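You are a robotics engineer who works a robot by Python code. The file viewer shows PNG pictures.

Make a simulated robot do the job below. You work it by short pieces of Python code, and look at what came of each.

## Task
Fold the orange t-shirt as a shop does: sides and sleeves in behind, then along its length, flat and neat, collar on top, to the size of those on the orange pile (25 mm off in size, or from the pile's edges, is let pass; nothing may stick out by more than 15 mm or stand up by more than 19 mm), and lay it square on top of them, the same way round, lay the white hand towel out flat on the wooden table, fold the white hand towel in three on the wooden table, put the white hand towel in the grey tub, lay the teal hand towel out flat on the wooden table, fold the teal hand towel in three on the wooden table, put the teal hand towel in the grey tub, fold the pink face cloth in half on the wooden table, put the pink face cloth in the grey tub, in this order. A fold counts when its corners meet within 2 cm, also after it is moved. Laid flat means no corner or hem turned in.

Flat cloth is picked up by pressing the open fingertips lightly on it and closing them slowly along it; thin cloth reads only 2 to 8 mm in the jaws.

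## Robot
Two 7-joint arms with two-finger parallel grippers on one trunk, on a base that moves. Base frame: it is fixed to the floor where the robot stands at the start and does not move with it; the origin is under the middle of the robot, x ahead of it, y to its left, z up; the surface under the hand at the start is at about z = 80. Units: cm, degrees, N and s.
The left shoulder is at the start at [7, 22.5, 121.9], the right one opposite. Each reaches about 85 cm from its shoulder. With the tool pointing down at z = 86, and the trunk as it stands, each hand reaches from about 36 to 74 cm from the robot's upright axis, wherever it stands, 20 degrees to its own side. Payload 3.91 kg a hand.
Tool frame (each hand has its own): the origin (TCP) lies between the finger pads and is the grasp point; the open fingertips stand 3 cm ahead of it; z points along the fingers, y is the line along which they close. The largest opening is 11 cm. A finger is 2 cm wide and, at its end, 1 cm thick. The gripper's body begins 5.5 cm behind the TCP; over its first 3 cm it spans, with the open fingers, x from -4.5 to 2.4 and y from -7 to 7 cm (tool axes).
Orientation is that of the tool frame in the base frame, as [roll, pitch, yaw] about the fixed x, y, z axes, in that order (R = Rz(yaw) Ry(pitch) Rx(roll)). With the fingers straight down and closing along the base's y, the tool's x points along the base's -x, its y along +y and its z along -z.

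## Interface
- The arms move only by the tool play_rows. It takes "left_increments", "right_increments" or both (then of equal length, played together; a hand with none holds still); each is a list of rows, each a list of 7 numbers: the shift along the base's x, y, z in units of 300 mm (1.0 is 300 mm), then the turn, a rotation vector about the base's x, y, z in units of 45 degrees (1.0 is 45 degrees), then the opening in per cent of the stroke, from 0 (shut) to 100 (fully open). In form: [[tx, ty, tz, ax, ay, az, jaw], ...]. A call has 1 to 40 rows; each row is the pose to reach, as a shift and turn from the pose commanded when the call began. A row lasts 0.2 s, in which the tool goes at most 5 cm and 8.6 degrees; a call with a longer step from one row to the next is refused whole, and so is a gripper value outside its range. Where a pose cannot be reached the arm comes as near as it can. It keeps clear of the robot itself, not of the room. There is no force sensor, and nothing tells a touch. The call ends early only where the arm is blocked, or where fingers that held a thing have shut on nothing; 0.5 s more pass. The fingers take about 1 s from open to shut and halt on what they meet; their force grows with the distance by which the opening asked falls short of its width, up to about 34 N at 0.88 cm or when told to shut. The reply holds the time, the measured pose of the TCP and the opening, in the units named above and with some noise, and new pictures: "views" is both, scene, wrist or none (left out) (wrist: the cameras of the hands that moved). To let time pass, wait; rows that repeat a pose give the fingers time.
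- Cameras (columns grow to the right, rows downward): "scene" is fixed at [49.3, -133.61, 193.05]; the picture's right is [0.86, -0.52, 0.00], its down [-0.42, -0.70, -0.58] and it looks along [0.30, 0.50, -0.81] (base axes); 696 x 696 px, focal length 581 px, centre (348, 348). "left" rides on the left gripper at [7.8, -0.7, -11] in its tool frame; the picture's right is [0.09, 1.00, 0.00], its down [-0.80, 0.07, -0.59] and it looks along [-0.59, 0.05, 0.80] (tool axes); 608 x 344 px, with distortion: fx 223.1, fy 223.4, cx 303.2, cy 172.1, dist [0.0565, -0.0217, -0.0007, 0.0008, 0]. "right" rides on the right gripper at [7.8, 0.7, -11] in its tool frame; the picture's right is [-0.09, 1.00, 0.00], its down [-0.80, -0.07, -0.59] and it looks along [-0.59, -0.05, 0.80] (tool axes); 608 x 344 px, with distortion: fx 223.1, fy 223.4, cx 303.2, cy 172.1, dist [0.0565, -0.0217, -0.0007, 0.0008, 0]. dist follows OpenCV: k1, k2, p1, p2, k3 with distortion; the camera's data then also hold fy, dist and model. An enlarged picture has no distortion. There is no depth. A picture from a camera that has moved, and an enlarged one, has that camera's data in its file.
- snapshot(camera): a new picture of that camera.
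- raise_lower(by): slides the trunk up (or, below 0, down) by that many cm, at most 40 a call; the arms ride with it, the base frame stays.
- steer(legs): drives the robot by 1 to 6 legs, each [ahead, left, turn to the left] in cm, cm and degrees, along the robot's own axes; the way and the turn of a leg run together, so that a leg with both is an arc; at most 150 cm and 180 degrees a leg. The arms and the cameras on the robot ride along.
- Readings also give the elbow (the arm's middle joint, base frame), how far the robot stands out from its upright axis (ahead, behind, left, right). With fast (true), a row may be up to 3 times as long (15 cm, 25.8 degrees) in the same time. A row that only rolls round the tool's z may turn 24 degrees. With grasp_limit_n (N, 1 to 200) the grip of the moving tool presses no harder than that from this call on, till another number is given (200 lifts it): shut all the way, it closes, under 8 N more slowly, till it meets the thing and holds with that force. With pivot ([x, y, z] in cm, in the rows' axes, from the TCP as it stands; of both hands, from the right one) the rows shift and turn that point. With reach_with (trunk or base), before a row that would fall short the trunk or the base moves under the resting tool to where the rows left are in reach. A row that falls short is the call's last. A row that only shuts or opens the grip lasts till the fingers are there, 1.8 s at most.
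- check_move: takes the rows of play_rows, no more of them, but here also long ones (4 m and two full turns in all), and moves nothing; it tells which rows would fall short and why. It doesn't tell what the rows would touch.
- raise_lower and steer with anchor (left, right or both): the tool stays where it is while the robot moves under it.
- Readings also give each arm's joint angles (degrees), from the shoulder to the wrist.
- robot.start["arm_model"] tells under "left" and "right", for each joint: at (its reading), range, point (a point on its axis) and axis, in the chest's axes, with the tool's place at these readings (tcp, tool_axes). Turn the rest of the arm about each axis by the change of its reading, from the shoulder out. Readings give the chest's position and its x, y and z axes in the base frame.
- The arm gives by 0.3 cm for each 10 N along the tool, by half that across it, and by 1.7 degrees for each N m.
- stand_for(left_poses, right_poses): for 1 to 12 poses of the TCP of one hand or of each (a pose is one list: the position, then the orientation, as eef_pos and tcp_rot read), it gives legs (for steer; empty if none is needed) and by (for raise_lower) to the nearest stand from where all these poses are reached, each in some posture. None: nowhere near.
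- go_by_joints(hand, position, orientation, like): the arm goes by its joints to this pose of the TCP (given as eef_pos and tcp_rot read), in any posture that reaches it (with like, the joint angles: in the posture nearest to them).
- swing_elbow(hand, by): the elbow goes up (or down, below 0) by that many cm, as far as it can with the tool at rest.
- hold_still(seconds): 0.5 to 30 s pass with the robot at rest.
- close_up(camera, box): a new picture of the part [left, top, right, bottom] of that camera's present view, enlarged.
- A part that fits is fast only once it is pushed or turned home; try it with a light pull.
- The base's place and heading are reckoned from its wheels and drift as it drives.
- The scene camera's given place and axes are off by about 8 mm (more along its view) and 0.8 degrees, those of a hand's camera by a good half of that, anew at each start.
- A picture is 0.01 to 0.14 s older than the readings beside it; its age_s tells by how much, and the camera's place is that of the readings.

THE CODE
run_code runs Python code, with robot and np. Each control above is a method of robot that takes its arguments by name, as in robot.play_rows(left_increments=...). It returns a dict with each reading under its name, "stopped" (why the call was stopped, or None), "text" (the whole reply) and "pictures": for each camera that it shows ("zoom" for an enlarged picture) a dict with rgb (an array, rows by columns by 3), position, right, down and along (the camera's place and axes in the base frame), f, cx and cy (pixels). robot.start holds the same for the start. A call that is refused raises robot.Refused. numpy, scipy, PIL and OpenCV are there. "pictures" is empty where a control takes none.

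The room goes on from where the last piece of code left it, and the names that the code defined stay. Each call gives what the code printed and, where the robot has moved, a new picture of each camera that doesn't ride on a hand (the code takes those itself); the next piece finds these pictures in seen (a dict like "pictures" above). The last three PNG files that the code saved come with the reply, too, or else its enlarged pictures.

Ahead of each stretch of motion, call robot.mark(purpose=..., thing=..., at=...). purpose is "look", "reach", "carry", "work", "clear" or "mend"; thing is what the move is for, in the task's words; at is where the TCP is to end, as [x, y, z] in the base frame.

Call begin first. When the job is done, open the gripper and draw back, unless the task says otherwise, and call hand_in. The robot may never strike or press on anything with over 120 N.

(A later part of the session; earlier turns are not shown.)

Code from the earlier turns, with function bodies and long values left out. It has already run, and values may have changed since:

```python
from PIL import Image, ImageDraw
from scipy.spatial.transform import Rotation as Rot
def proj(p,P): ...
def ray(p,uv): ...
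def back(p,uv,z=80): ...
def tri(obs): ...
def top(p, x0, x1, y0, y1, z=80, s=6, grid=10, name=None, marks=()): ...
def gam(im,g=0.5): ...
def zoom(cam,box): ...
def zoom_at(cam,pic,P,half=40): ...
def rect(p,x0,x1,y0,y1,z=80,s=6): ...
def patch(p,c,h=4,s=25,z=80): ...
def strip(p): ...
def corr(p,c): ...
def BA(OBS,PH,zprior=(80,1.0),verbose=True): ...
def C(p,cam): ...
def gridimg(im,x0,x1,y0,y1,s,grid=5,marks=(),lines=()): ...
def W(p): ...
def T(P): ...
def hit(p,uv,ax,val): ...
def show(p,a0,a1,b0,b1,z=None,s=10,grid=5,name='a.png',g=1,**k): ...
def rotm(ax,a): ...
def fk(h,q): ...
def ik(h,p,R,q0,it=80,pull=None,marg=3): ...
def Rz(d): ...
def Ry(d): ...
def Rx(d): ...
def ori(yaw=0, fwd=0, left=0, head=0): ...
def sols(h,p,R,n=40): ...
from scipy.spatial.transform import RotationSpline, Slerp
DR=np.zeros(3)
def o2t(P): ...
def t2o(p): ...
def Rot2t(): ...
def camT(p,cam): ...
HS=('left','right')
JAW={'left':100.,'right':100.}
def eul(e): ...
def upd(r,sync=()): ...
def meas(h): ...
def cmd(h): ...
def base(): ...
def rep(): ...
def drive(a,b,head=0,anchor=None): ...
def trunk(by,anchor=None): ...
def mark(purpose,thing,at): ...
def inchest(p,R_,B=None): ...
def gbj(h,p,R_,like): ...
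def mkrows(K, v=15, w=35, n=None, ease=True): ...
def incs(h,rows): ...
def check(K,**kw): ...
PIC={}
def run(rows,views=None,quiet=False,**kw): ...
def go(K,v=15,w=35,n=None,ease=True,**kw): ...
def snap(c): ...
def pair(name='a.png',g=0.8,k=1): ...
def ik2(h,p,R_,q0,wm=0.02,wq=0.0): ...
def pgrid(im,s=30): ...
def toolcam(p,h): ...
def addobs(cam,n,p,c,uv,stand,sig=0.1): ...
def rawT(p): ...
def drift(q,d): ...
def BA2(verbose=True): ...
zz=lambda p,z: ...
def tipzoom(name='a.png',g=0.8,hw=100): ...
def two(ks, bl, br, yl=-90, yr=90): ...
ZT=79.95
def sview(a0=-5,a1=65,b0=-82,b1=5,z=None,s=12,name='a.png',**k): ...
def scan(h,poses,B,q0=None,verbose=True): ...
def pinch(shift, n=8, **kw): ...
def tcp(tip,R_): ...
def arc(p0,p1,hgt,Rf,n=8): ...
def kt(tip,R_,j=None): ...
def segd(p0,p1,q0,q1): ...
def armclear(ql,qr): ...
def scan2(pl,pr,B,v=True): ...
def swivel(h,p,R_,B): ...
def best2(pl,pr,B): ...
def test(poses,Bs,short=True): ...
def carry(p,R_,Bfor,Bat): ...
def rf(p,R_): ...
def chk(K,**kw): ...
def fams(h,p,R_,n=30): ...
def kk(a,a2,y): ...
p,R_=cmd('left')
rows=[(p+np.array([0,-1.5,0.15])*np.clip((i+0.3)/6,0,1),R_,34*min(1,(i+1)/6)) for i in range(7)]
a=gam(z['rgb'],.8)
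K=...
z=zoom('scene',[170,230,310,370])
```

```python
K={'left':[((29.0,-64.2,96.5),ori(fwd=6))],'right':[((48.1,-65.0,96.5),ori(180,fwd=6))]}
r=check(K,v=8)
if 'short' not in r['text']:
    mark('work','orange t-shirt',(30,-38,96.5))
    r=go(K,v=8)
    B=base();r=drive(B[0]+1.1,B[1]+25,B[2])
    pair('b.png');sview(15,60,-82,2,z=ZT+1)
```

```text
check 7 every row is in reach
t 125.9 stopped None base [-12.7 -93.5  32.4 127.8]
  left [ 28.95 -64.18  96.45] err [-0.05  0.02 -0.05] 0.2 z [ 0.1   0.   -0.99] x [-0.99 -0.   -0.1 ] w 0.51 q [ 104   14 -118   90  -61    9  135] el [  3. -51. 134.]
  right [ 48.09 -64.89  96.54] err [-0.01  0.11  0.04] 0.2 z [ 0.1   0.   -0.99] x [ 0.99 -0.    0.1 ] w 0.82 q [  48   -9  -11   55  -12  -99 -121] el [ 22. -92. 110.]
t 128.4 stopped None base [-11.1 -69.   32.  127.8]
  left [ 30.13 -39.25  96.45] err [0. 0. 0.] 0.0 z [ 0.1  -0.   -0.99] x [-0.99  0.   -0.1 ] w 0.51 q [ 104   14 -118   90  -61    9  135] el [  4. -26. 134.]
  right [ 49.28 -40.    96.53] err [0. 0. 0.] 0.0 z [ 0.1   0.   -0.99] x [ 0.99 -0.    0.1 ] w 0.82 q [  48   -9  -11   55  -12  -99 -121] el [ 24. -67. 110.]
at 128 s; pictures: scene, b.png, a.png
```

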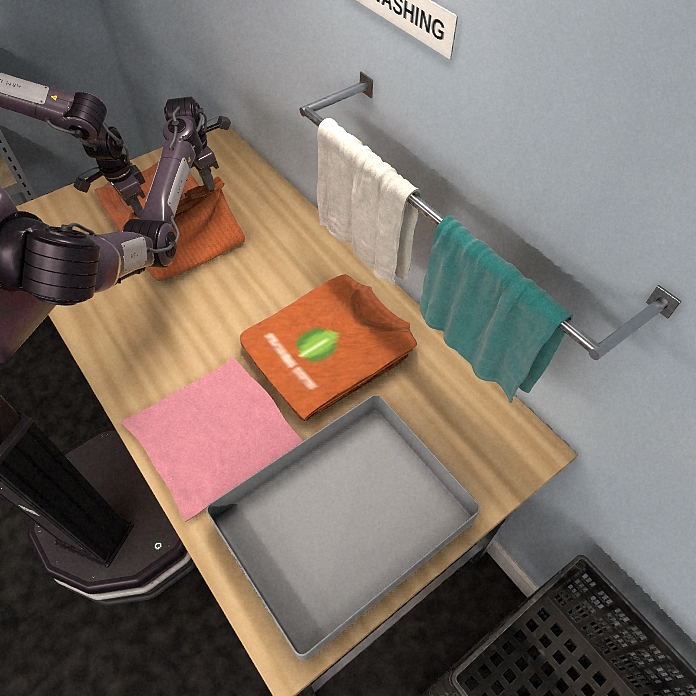

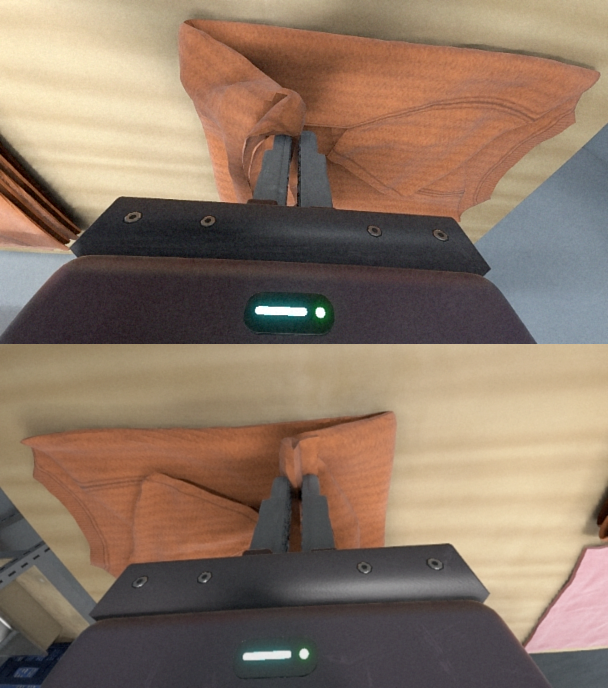

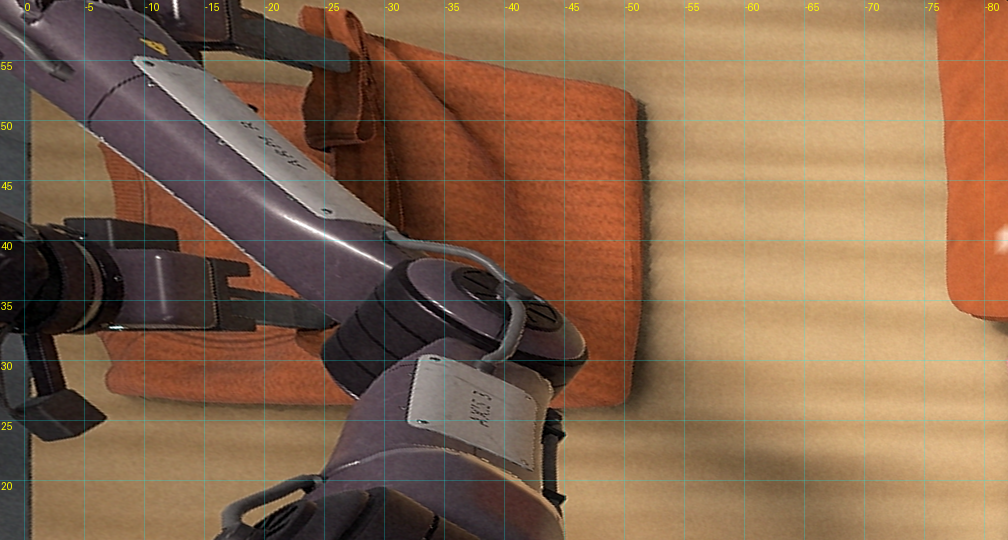

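```python
mark('work','orange t-shirt',(31,-17.5,96.5))
B=base();r=drive(B[0]+0.8,B[1]+21.5,B[2])
r=drive(-12.7,-35,32,anchor='both')
pair('b.png',k=1.5)
ims=[show(camT(PIC[c],c),22,58,-42,2,z=ZT+.6,s=14,name=None,g=.8) for c in HS]
Image.fromarray(np.hstack([np.array(i) for i in ims])).save('c.png')
sview(15,60,-62,2,z=ZT+1)
```

```text
t 130.8 stopped None base [-10.4 -47.1  32.2 127.8]
  left [ 30.85 -18.01  96.44] err [0. 0. 0.] 0.0 z [ 0.1  -0.   -0.99] x [-0.99 -0.   -0.1 ] w 0.51 q [ 104   14 -118   90  -61    9  135] el [  5.  -5. 134.]
  right [ 50.   -18.73  96.52] err [0. 0. 0.] 0.0 z [ 0.1   0.   -0.99] x [ 0.99 -0.    0.1 ] w 0.82 q [  48   -9  -11   55  -12  -99 -121] el [ 24. -46. 110.]
t 134.1 stopped None base [-12.4 -35.5  32.1 127.8]
  left [ 31.07 -18.16  96.44] err [0. 0. 0.] 0.0 z [ 0.1  -0.   -0.99] x [-0.99  0.   -0.1 ] w 0.51 q [ 101   -3 -113   83  -65    8  146] el [  8.   0. 133.]
  right [ 50.2  -18.94  96.5 ] err [0. 0. 0.] 0.0 z [ 0.1   0.   -0.99] x [ 0.99 -0.01  0.1 ] w 0.82 q [  35   -3    1   76  -20 -107 -128] el [ 21. -39. 104.]
at 134 s; pictures: scene, b.png, c.png, a.png
```

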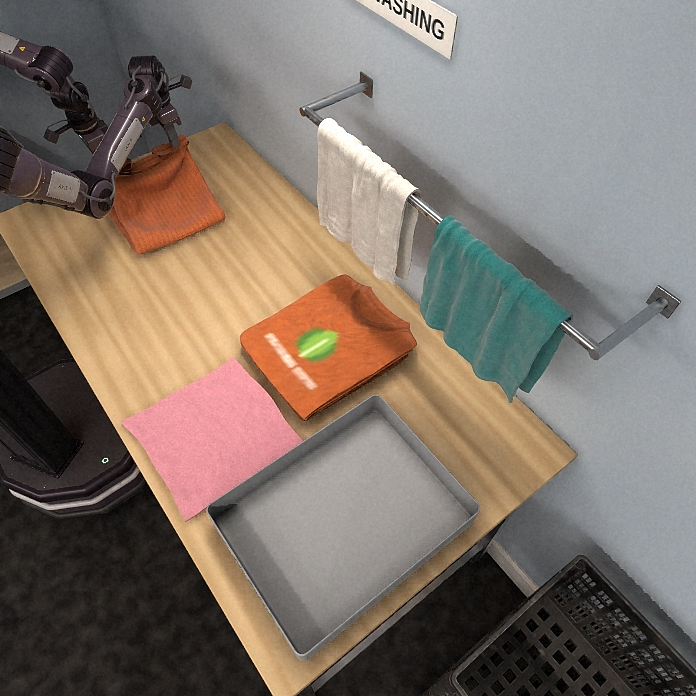

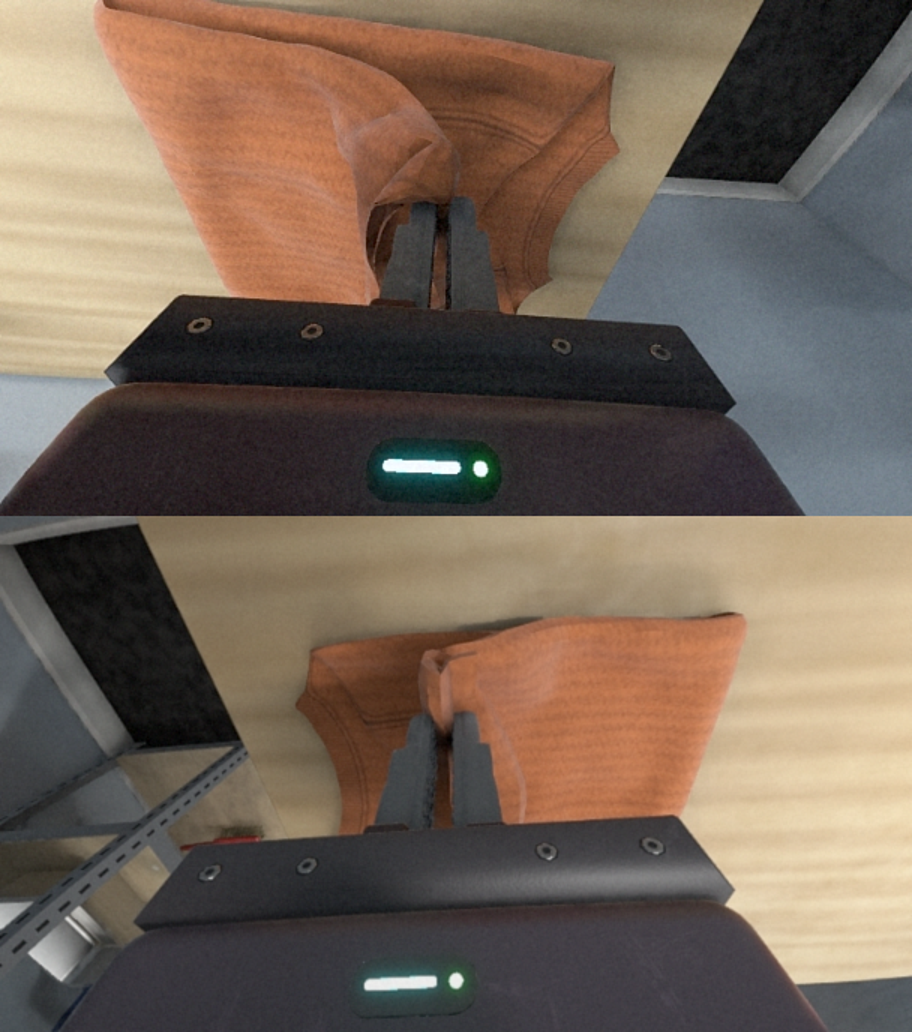

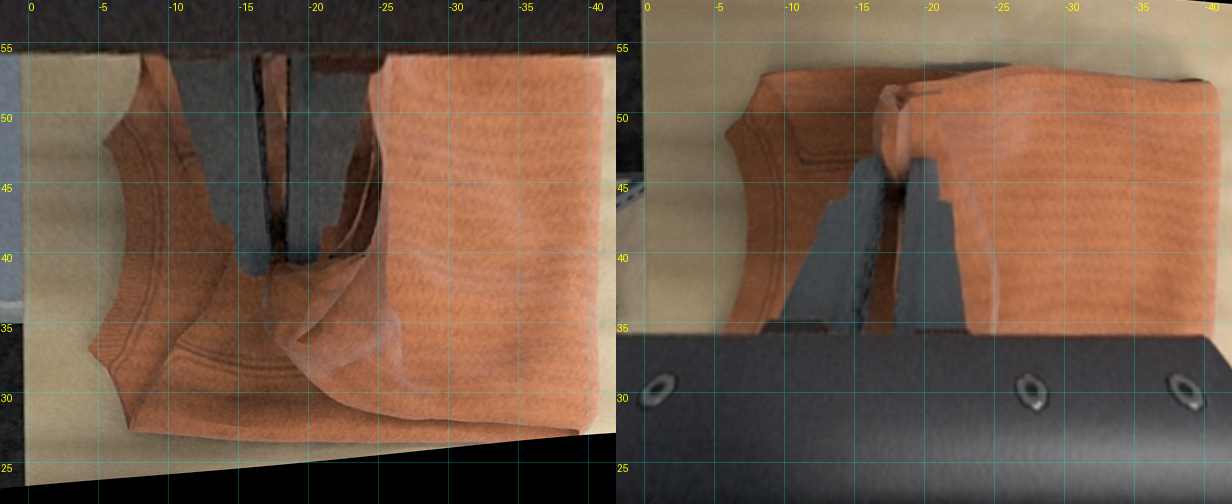

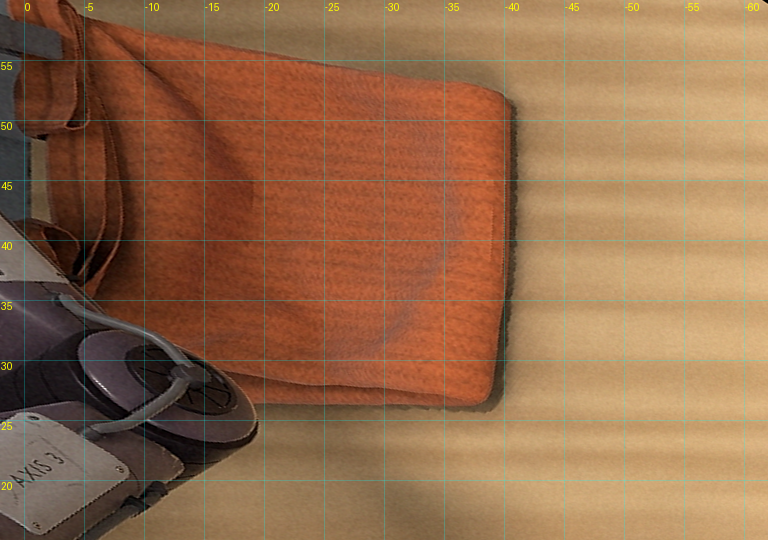

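```python
K={'left':[kt((30.9,-14,88),ori(fwd=4,left=-6)),kt((30.6,-11.9,82.6),ori(fwd=2,left=-16))],'right':[kt((50.0,-14.9,88),ori(180,fwd=4,left=-6)),kt((49.75,-12.9,82.6),ori(180,fwd=4,left=-16))]}
K2={'left':K['left']+[kt((30.6,-6,82.4),ori(fwd=2,left=0))],'right':K['right']+[kt((49.75,-7,82.4),ori(180,fwd=6,left=0))]}
r=check(K2,v=7);r=check(K,v=7)
if 'short' not in r['text']:
    mark('work','orange t-shirt',K['left'][-1][0])
    r=go(K,v=7)
    pair('b.png',k=1.5)
    z=zoom('scene',[80,130,230,280]);Image.fromarray(gam(z['rgb'],.8)).save('c.png')
    sview(15,60,-62,2,z=ZT+1.5)
```

```text
check 16 every row is in reach
check 12 every row is in reach
t 137.0 stopped None base [-12.4 -35.5  32.1 127.9]
  left [ 30.44 -10.95  85.52] err [-0.06  0.12  0.04] 0.1 z [ 0.03 -0.28 -0.96] x [-1.   -0.01 -0.03] w 0.51 q [  87    8 -120   72  -49   18  127] el [  5.   5. 125.]
  right [ 49.7  -11.79  85.43] err [ 0.16  0.28 -0.05] 0.3 z [ 0.07 -0.27 -0.96] x [1.   0.02 0.07] w 0.82 q [  58   -8  -21   20  -10  -86 -122] el [ 25. -33. 114.]
at 137 s; pictures: scene, b.png, c.png, a.png
```

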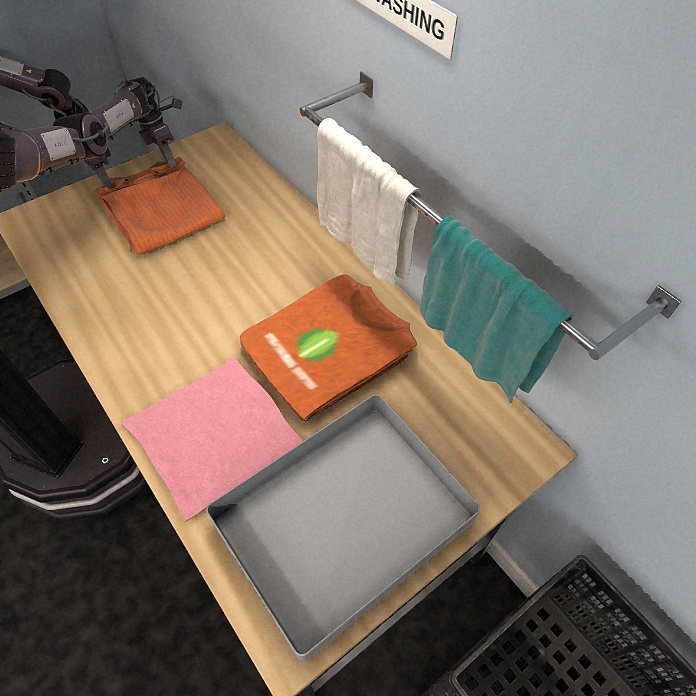

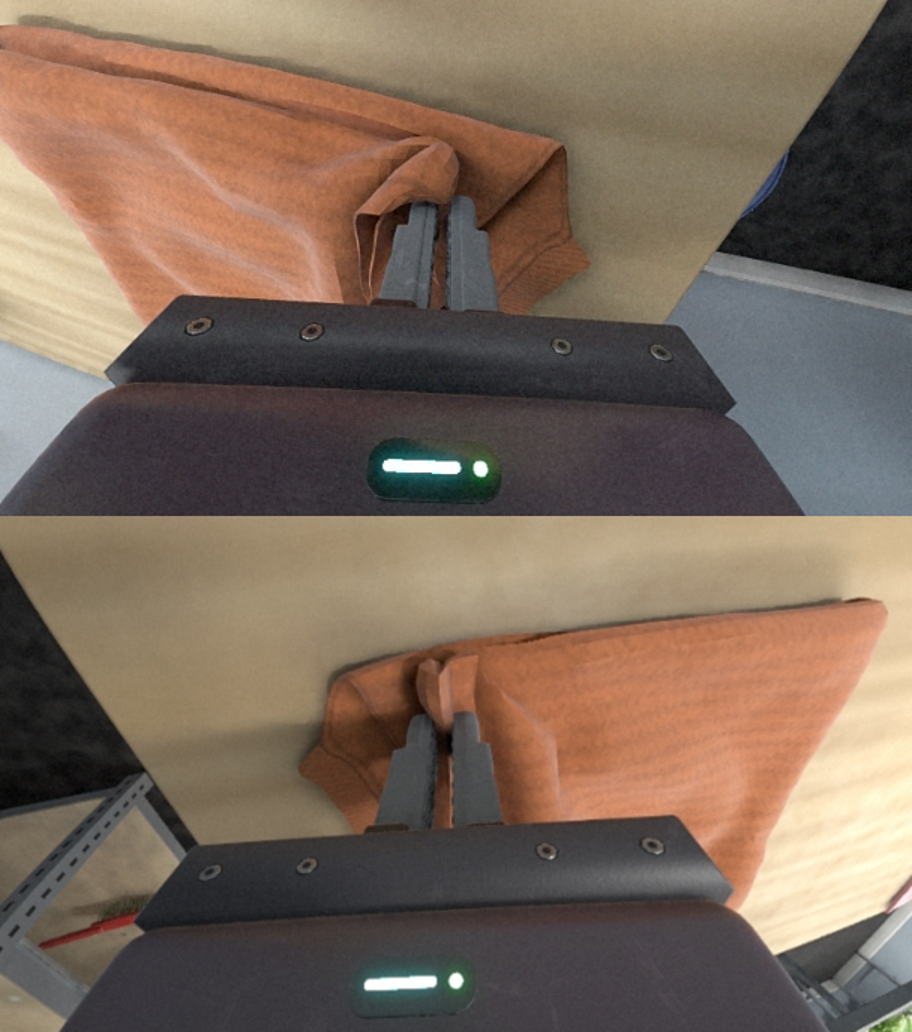

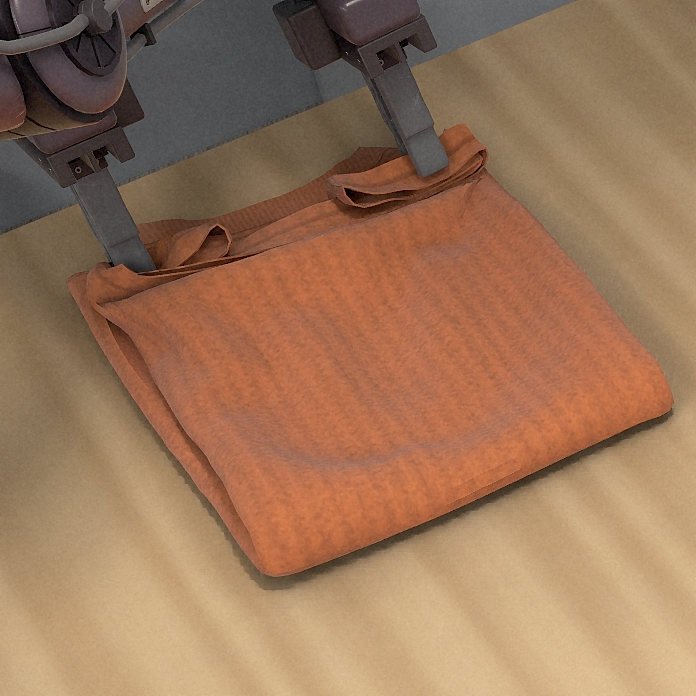

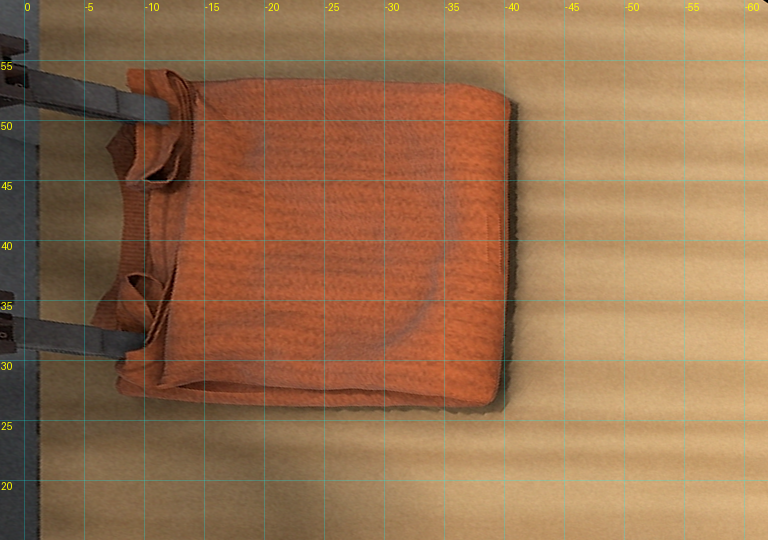

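```python
def seq(K,ns):
    rows={}
    for h,kk_ in K.items():
        p0,R0=cmd(h);ks=[(p0,R0,JAW[h])]
        for k in kk_: ks.append((ks[-1][0] if k[0] is None else np.array(k[0],float),ks[-1][1] if len(k)<2 or k[1] is None else k[1],ks[-1][2] if len(k)<3 or k[2] is None else k[2]))
        rows[h]=[]
        for (pa,Ra,ja),(pb,Rb,jb),n in zip(ks[:-1],ks[1:],ns):
            for i in range(1,n+1): rows[h].append((pa+(pb-pa)*i/n,Slerp([0,1],Rot.from_matrix([Ra,Rb]))(i/n).as_matrix(),ja+(jb-ja)*i/n))
    return rows
def ckrows(rows):
    n=len(next(iter(rows.values()))); idx=np.unique(np.linspace(0,n-1,min(n,40)).round().astype(int))
    t=robot.check_move(**{h+'_increments':incs(h,[rows[h][i] for i in idx]) for h in rows})['text'];print(n,t);return 'short' not in t
K={'left':[kt((29.8,-11.8,82.7),ori(fwd=2,left=-14),0),kt((29.8,-11.3,82.7),ori(fwd=2,left=-10),16),kt((29.8,-9.6,82.5),ori(fwd=2,left=-2),36),kt((29.8,-6.6,82.4),ori(fwd=2,left=2),36),kt((29.8,-6,85),ori(fwd=2,left=2),36),kt((29.8,-9,88),ori(fwd=3,left=0),20)],
   'right':[kt((49.75,-12.8,82.7),ori(180,fwd=4,left=-14),0),kt((49.75,-12.3,82.7),ori(180,fwd=4,left=-10),18),kt((49.75,-10.6,82.5),ori(180,fwd=5,left=-2),36),kt((49.75,-7.6,82.4),ori(180,fwd=6,left=2),36),kt((49.75,-7,85),ori(180,fwd=6,left=2),36),kt((49.5,-10,88),ori(180,fwd=5,left=0),20)]}
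rows=seq(K,(2,3,4,4,2,3))
if ckrows(rows):
    mark('clear','orange t-shirt',K['left'][-1][0])
    r=run(rows)
    pair('b.png',k=1.5)
    z=zoom('scene',[80,130,230,280]);Image.fromarray(gam(z['rgb'],.8)).save('c.png')
    sview(15,60,-62,2,z=ZT+1.5)
```

```text
18 every row is in reach
t 141.5 stopped None base [-12.4 -35.5  32.1 128. ]
  left [29.61 -8.92 91.03] err [-0.03  0.08  0.03] 0.1 z [ 0.05  0.   -1.  ] x [-1.   -0.   -0.05] w 2.21 q [  96    6 -119   82  -60    8  135] el [  6.   5. 130.]
  right [49.19 -9.91 90.97] err [-0.05  0.09 -0.02] 0.1 z [ 0.09 -0.   -1.  ] x [ 1.   -0.    0.09] w 2.21 q [  45   -5   -9   52  -20  -93 -118] el [ 23. -36. 108.]
at 142 s; pictures: scene, b.png, c.png, a.png
```

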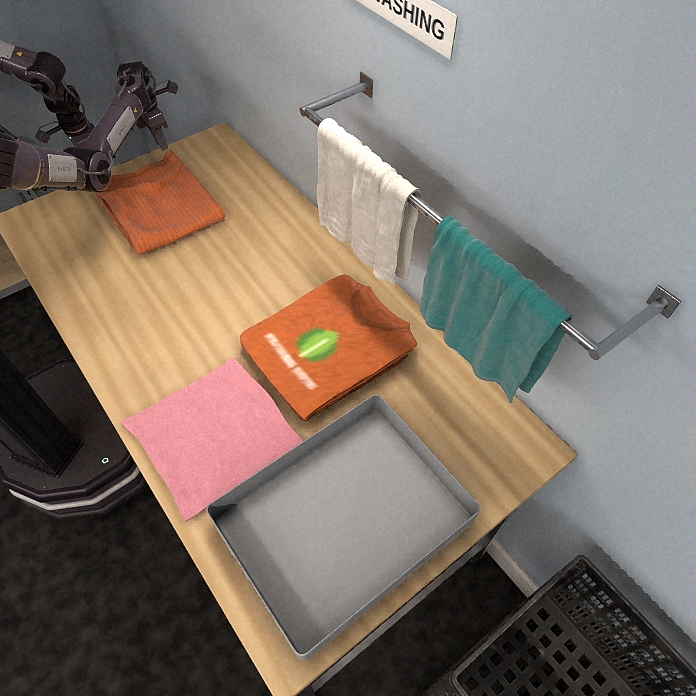

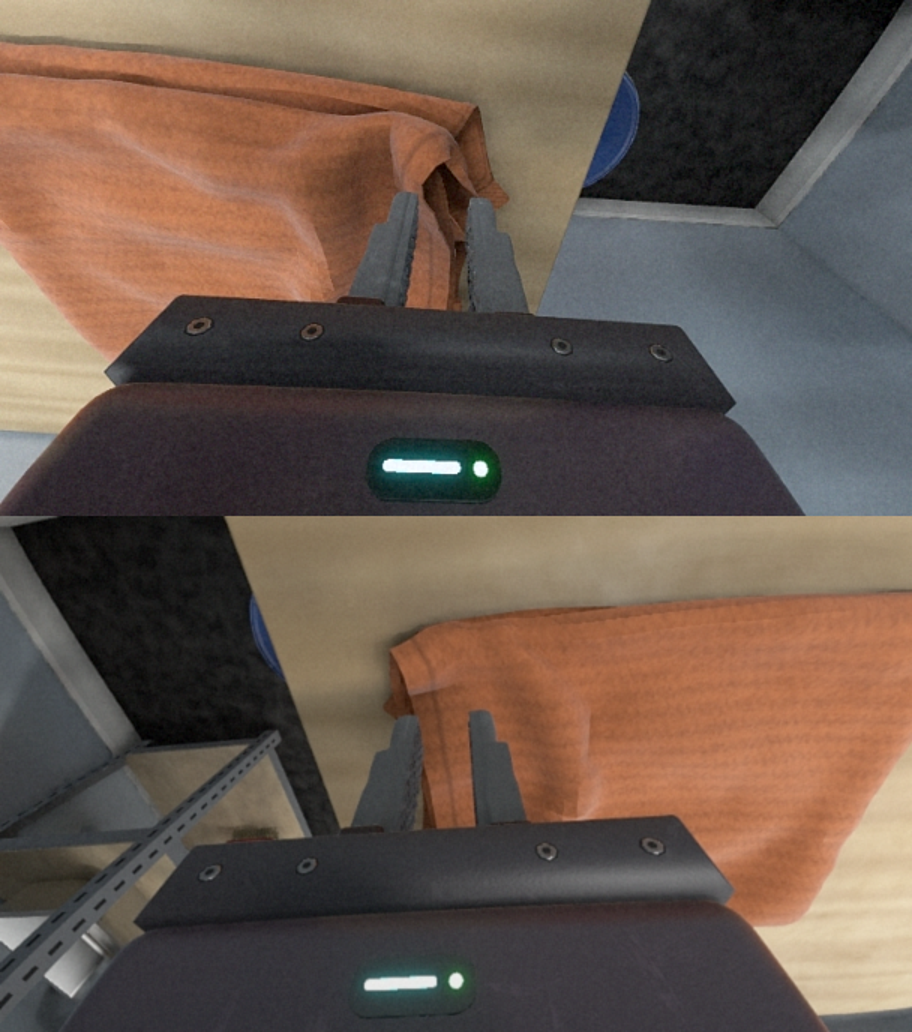

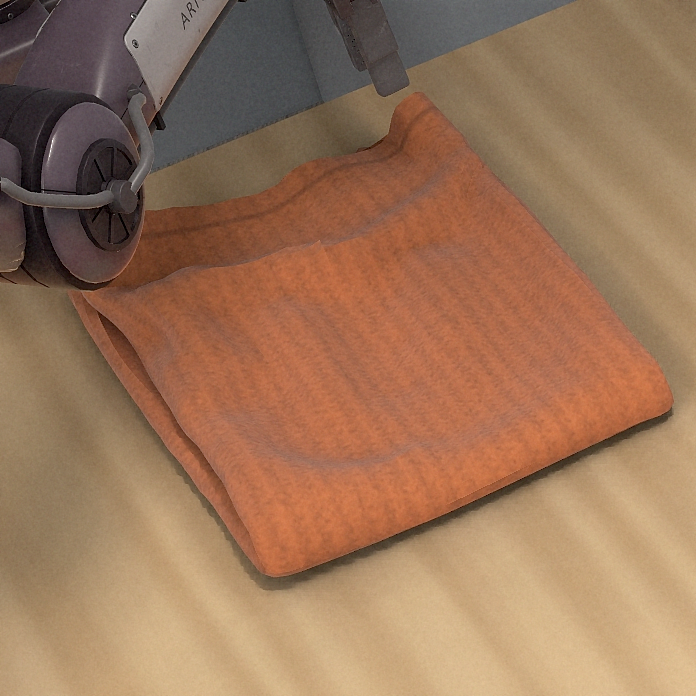

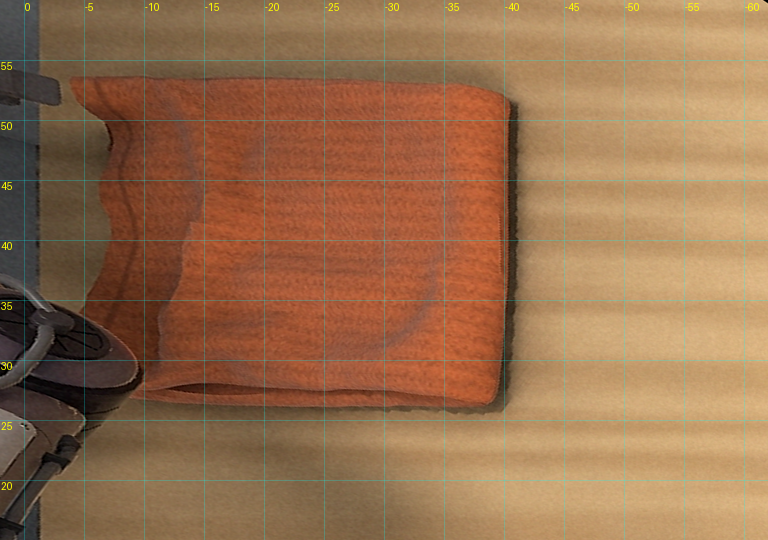

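```python
zl=zoom('left',[130,40,400,193]);zr=zoom('right',[210,40,480,193]);zs=zoom('scene',[85,140,201,256])
Image.fromarray(gam(zl['rgb'],.8)).resize((1216,692),Image.BICUBIC).save('a.png');Image.fromarray(gam(zr['rgb'],.8)).resize((1216,692),Image.BICUBIC).save('b.png')
ims=[]
for z in (82,83.5,85):
    ims.append(np.vstack([np.array(show(camT(p,c),24,56,-26,-2,z=z,s=12,grid=4,name=None,g=.8)) for p,c in ((zl,'left'),(zr,'right'),(zs,'scene'))]).transpose(0,1,2))
Image.fromarray(np.hstack(ims)).save('c.png')
```

```text
at 142 s; pictures: a.png, b.png, c.png
```

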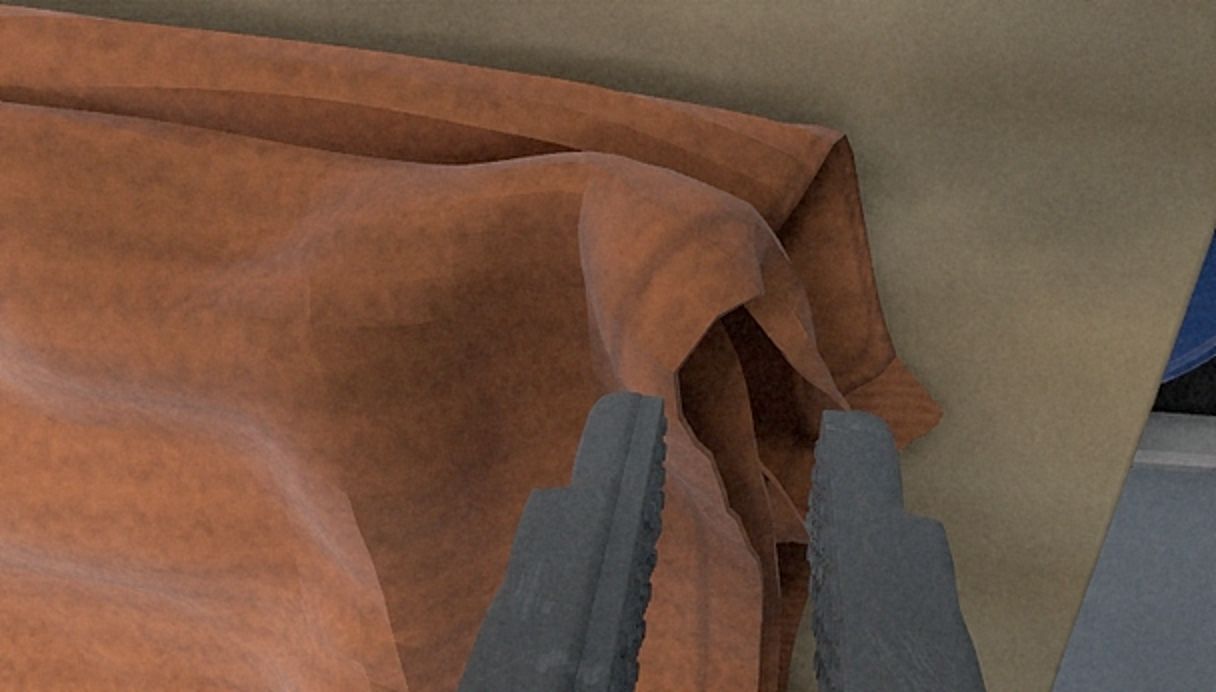

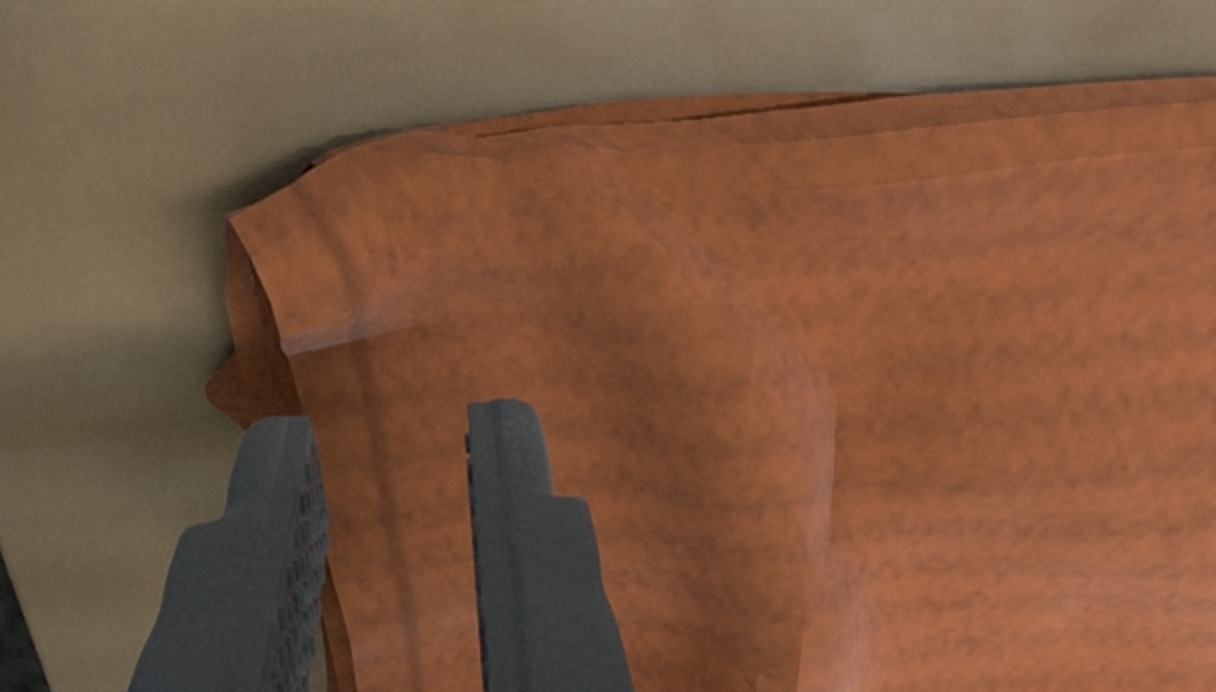

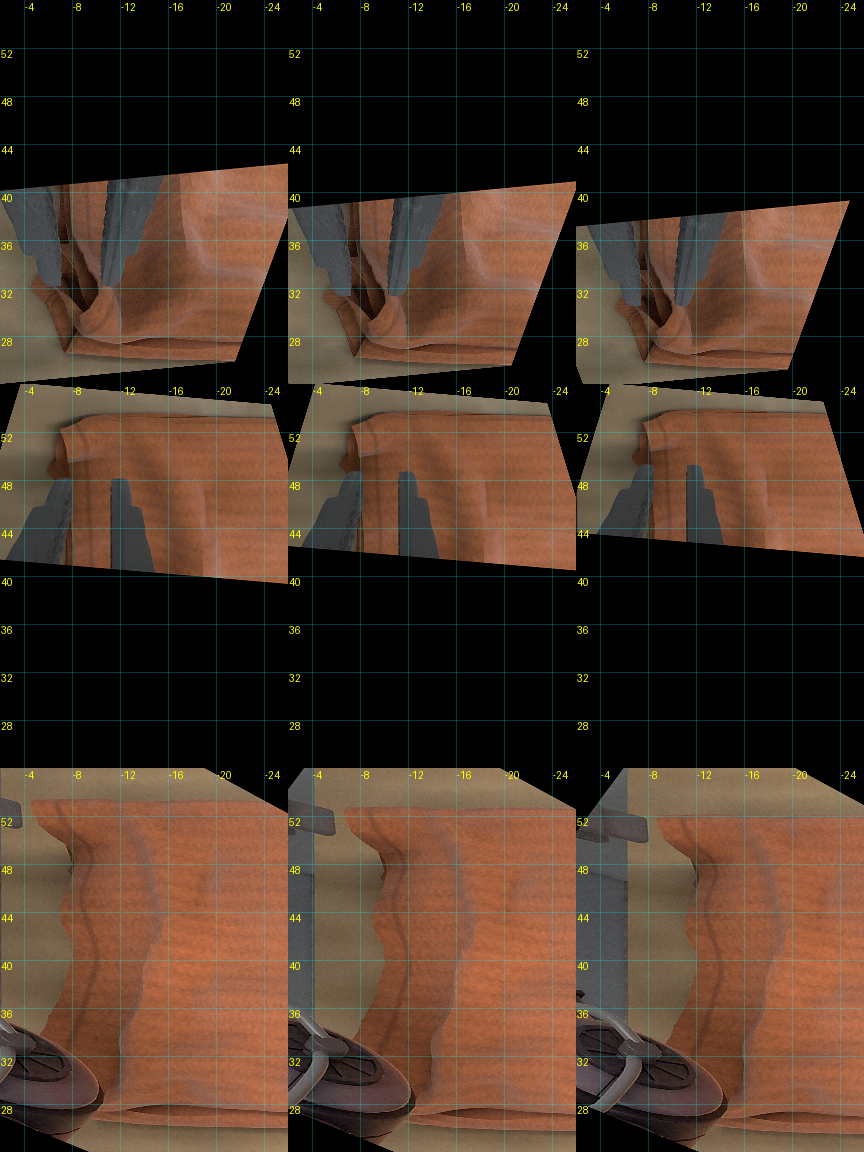

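```python
K={'left':[kt((32,-20,86),ori(fwd=0),4),kt((32,-21,82.6),ori(),4),kt((31,-15,82.3),ori()),kt((29.3,-10,82.0),ori()),kt((27.6,-6.8,81.9),ori()),kt((27.6,-7,85),ori()),kt((29,-12,88),ori(fwd=3),4)],
   'right':[kt((50,-20,86),ori(180,fwd=3),4),kt((50,-21,82.5),ori(180,fwd=3),4),kt((50.2,-15,82.2),ori(180,fwd=3)),kt((50.5,-10,82.0),ori(180,fwd=5)),kt((51,-7,81.9),ori(180,fwd=7)),kt((51,-7.3,85),ori(180,fwd=7)),kt((49,-13,88),ori(180,fwd=5),4)]}
rows=seq(K,(5,3,5,4,3,2,3))
if ckrows(rows):
    mark('mend','orange t-shirt',K['left'][4][0])
    r=run(rows)
    pair('b.png',k=1.5)
    z=zoom('scene',[80,130,230,280]);Image.fromarray(gam(z['rgb'],.8)).save('c.png')
    ims=[show(camT(PIC[c],c),22,58,-42,2,z=82,s=14,name=None,g=.8) for c in HS]
    Image.fromarray(np.hstack([np.array(i) for i in ims])).save('a.png')
```

```text
25 every row is in reach
t 147.1 stopped None base [-12.4 -35.5  32.1 128. ]
  left [ 28.86 -11.92  90.94] err [ 0.02  0.08 -0.06] 0.2 z [ 0.05 -0.   -1.  ] x [-1.   -0.   -0.05] w 0.41 q [  94    5 -116   83  -63    5  137] el [  6.   4. 129.]
  right [ 48.65 -12.9   90.97] err [-0.09  0.1  -0.02] 0.1 z [ 0.09 -0.   -1.  ] x [ 1.   -0.    0.09] w 0.41 q [  39   -4   -7   62  -20  -97 -120] el [ 21. -38. 106.]
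at 147 s; pictures: scene, b.png, c.png, a.png
```

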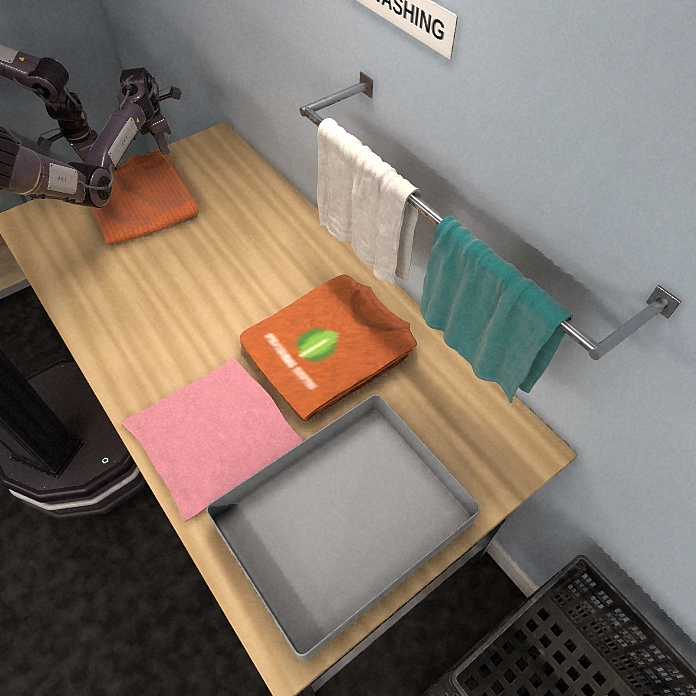

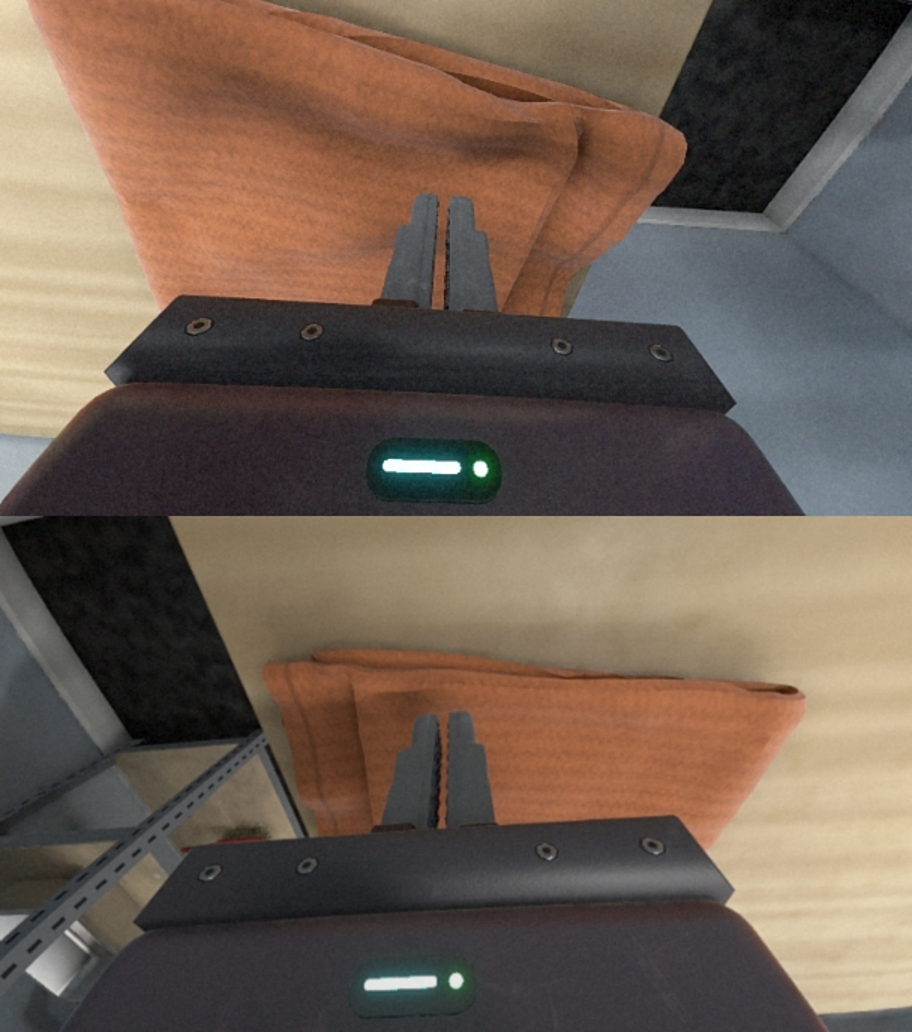

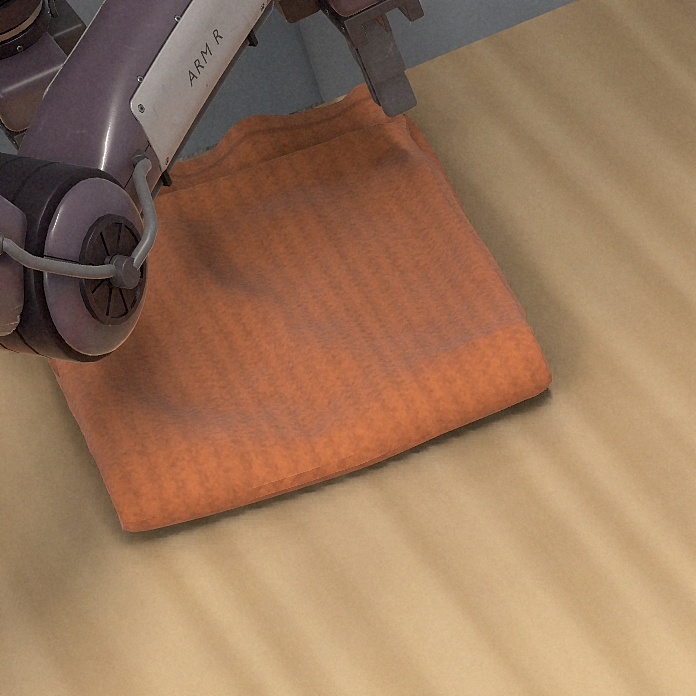

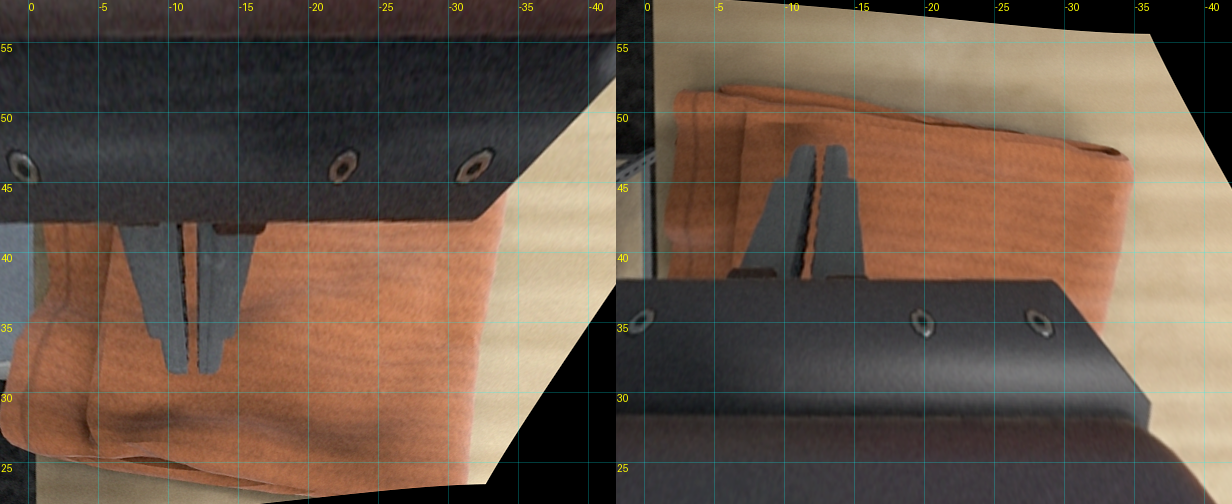

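```python
zl=zoom('left',[250,30,490,166]);zr=zoom('right',[160,60,360,173]);zl2=zoom('left',[0,0,300,170]);zr2=zoom('right',[340,60,560,185])
Image.fromarray(gam(zl['rgb'],.7)).resize((1216,692),Image.BICUBIC).save('a.png');Image.fromarray(gam(zr['rgb'],.7)).resize((1216,692),Image.BICUBIC).save('b.png')
Image.fromarray(np.hstack([gam(zl2['rgb'],.8),gam(zr2['rgb'],.8)])).save('c.png')
```

```text
at 147 s; pictures: a.png, b.png, c.png
```

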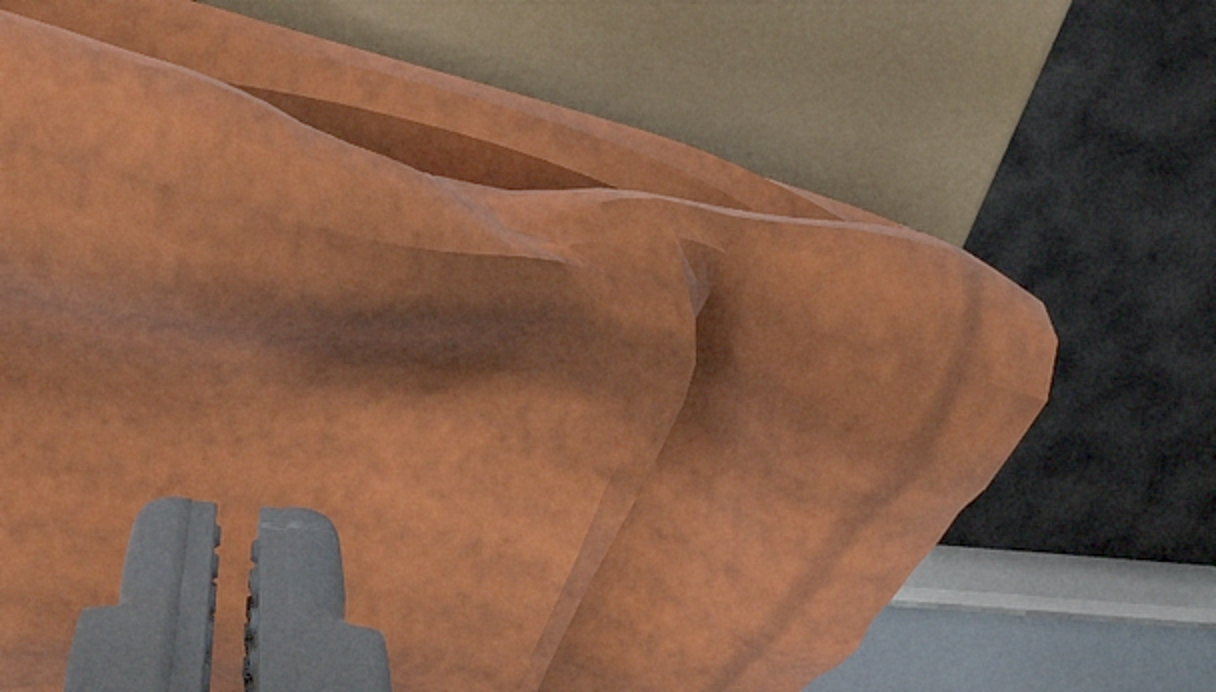

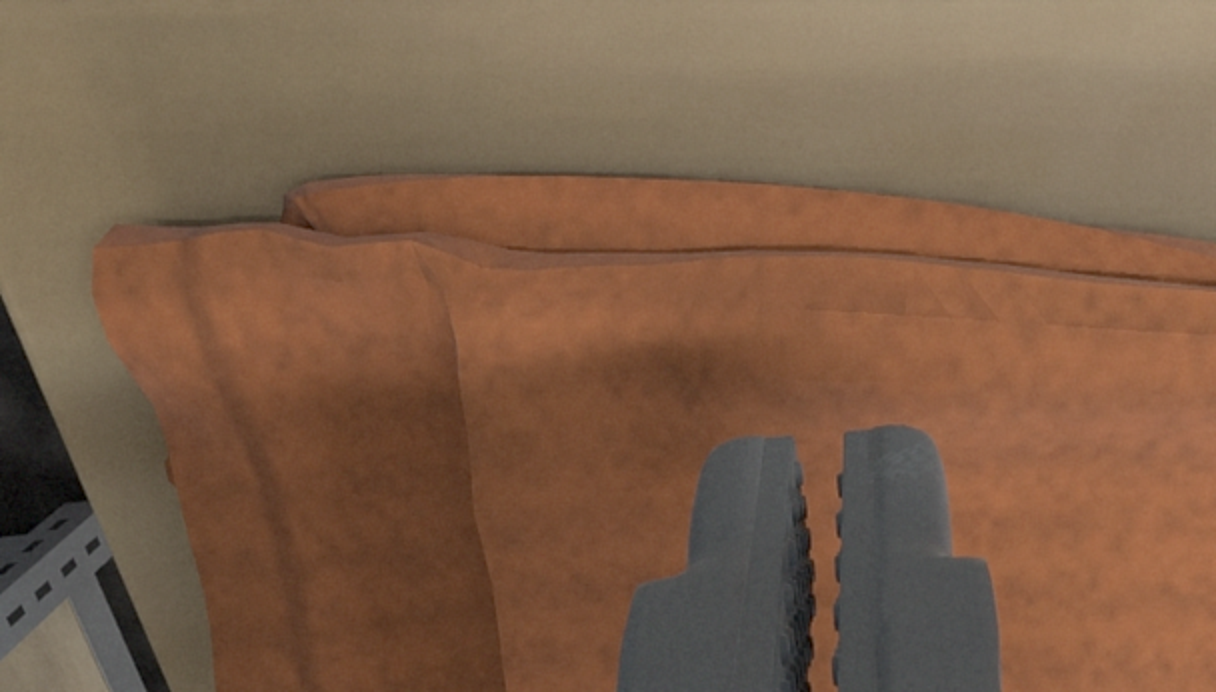

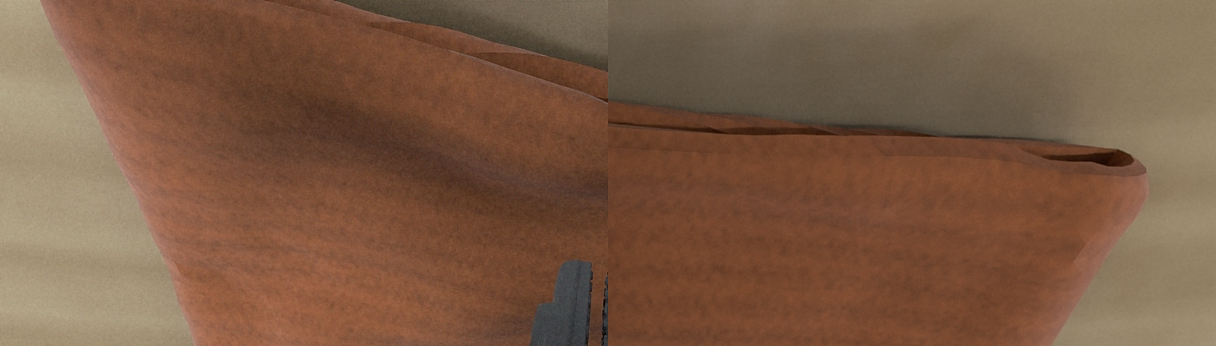

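```python
DR[:2]+=[0.4,0.5]
I1=sview(15,58,-42,6,z=81.4,s=12,name=None)
ims=[np.array(I1)]+[np.array(show(camT(PIC[c],c),15,58,-42,6,z=81.4,s=12,name=None,g=.8)) for c in HS]
Image.fromarray(np.hstack(ims)).save('a.png')
def packK(c,ang,z1,z2,u1=8,u2=-13.5):
    # ang: direction of the open end, degrees from +b toward the robot
    u=Rz(ang)@np.array([0,1.,0]);c=np.array([c[0],c[1],0])
    return kt(c+u1*u+[0,0,z1],ori(ang-90),100),kt(c+u2*u+[0,0,z2],ori(ang+90),100)
c0=np.array([36.8,-17.2]);c1=np.array([36.0,-20.5])
ks=[packK(c0,-9,87,87),packK(c0,-9,80.9,80.7)]+[packK(c0+(c1-c0)*min(1,s*2),-9+99*s,80.9,80.7) for s in np.linspace(0.1,1,10)]
print(chk({'left':[k[0] for k in ks],'right':[k[1] for k in ks]}))
```

```text
(21, 'every row is in reach')
at 147 s; pictures: scene, a.png
```

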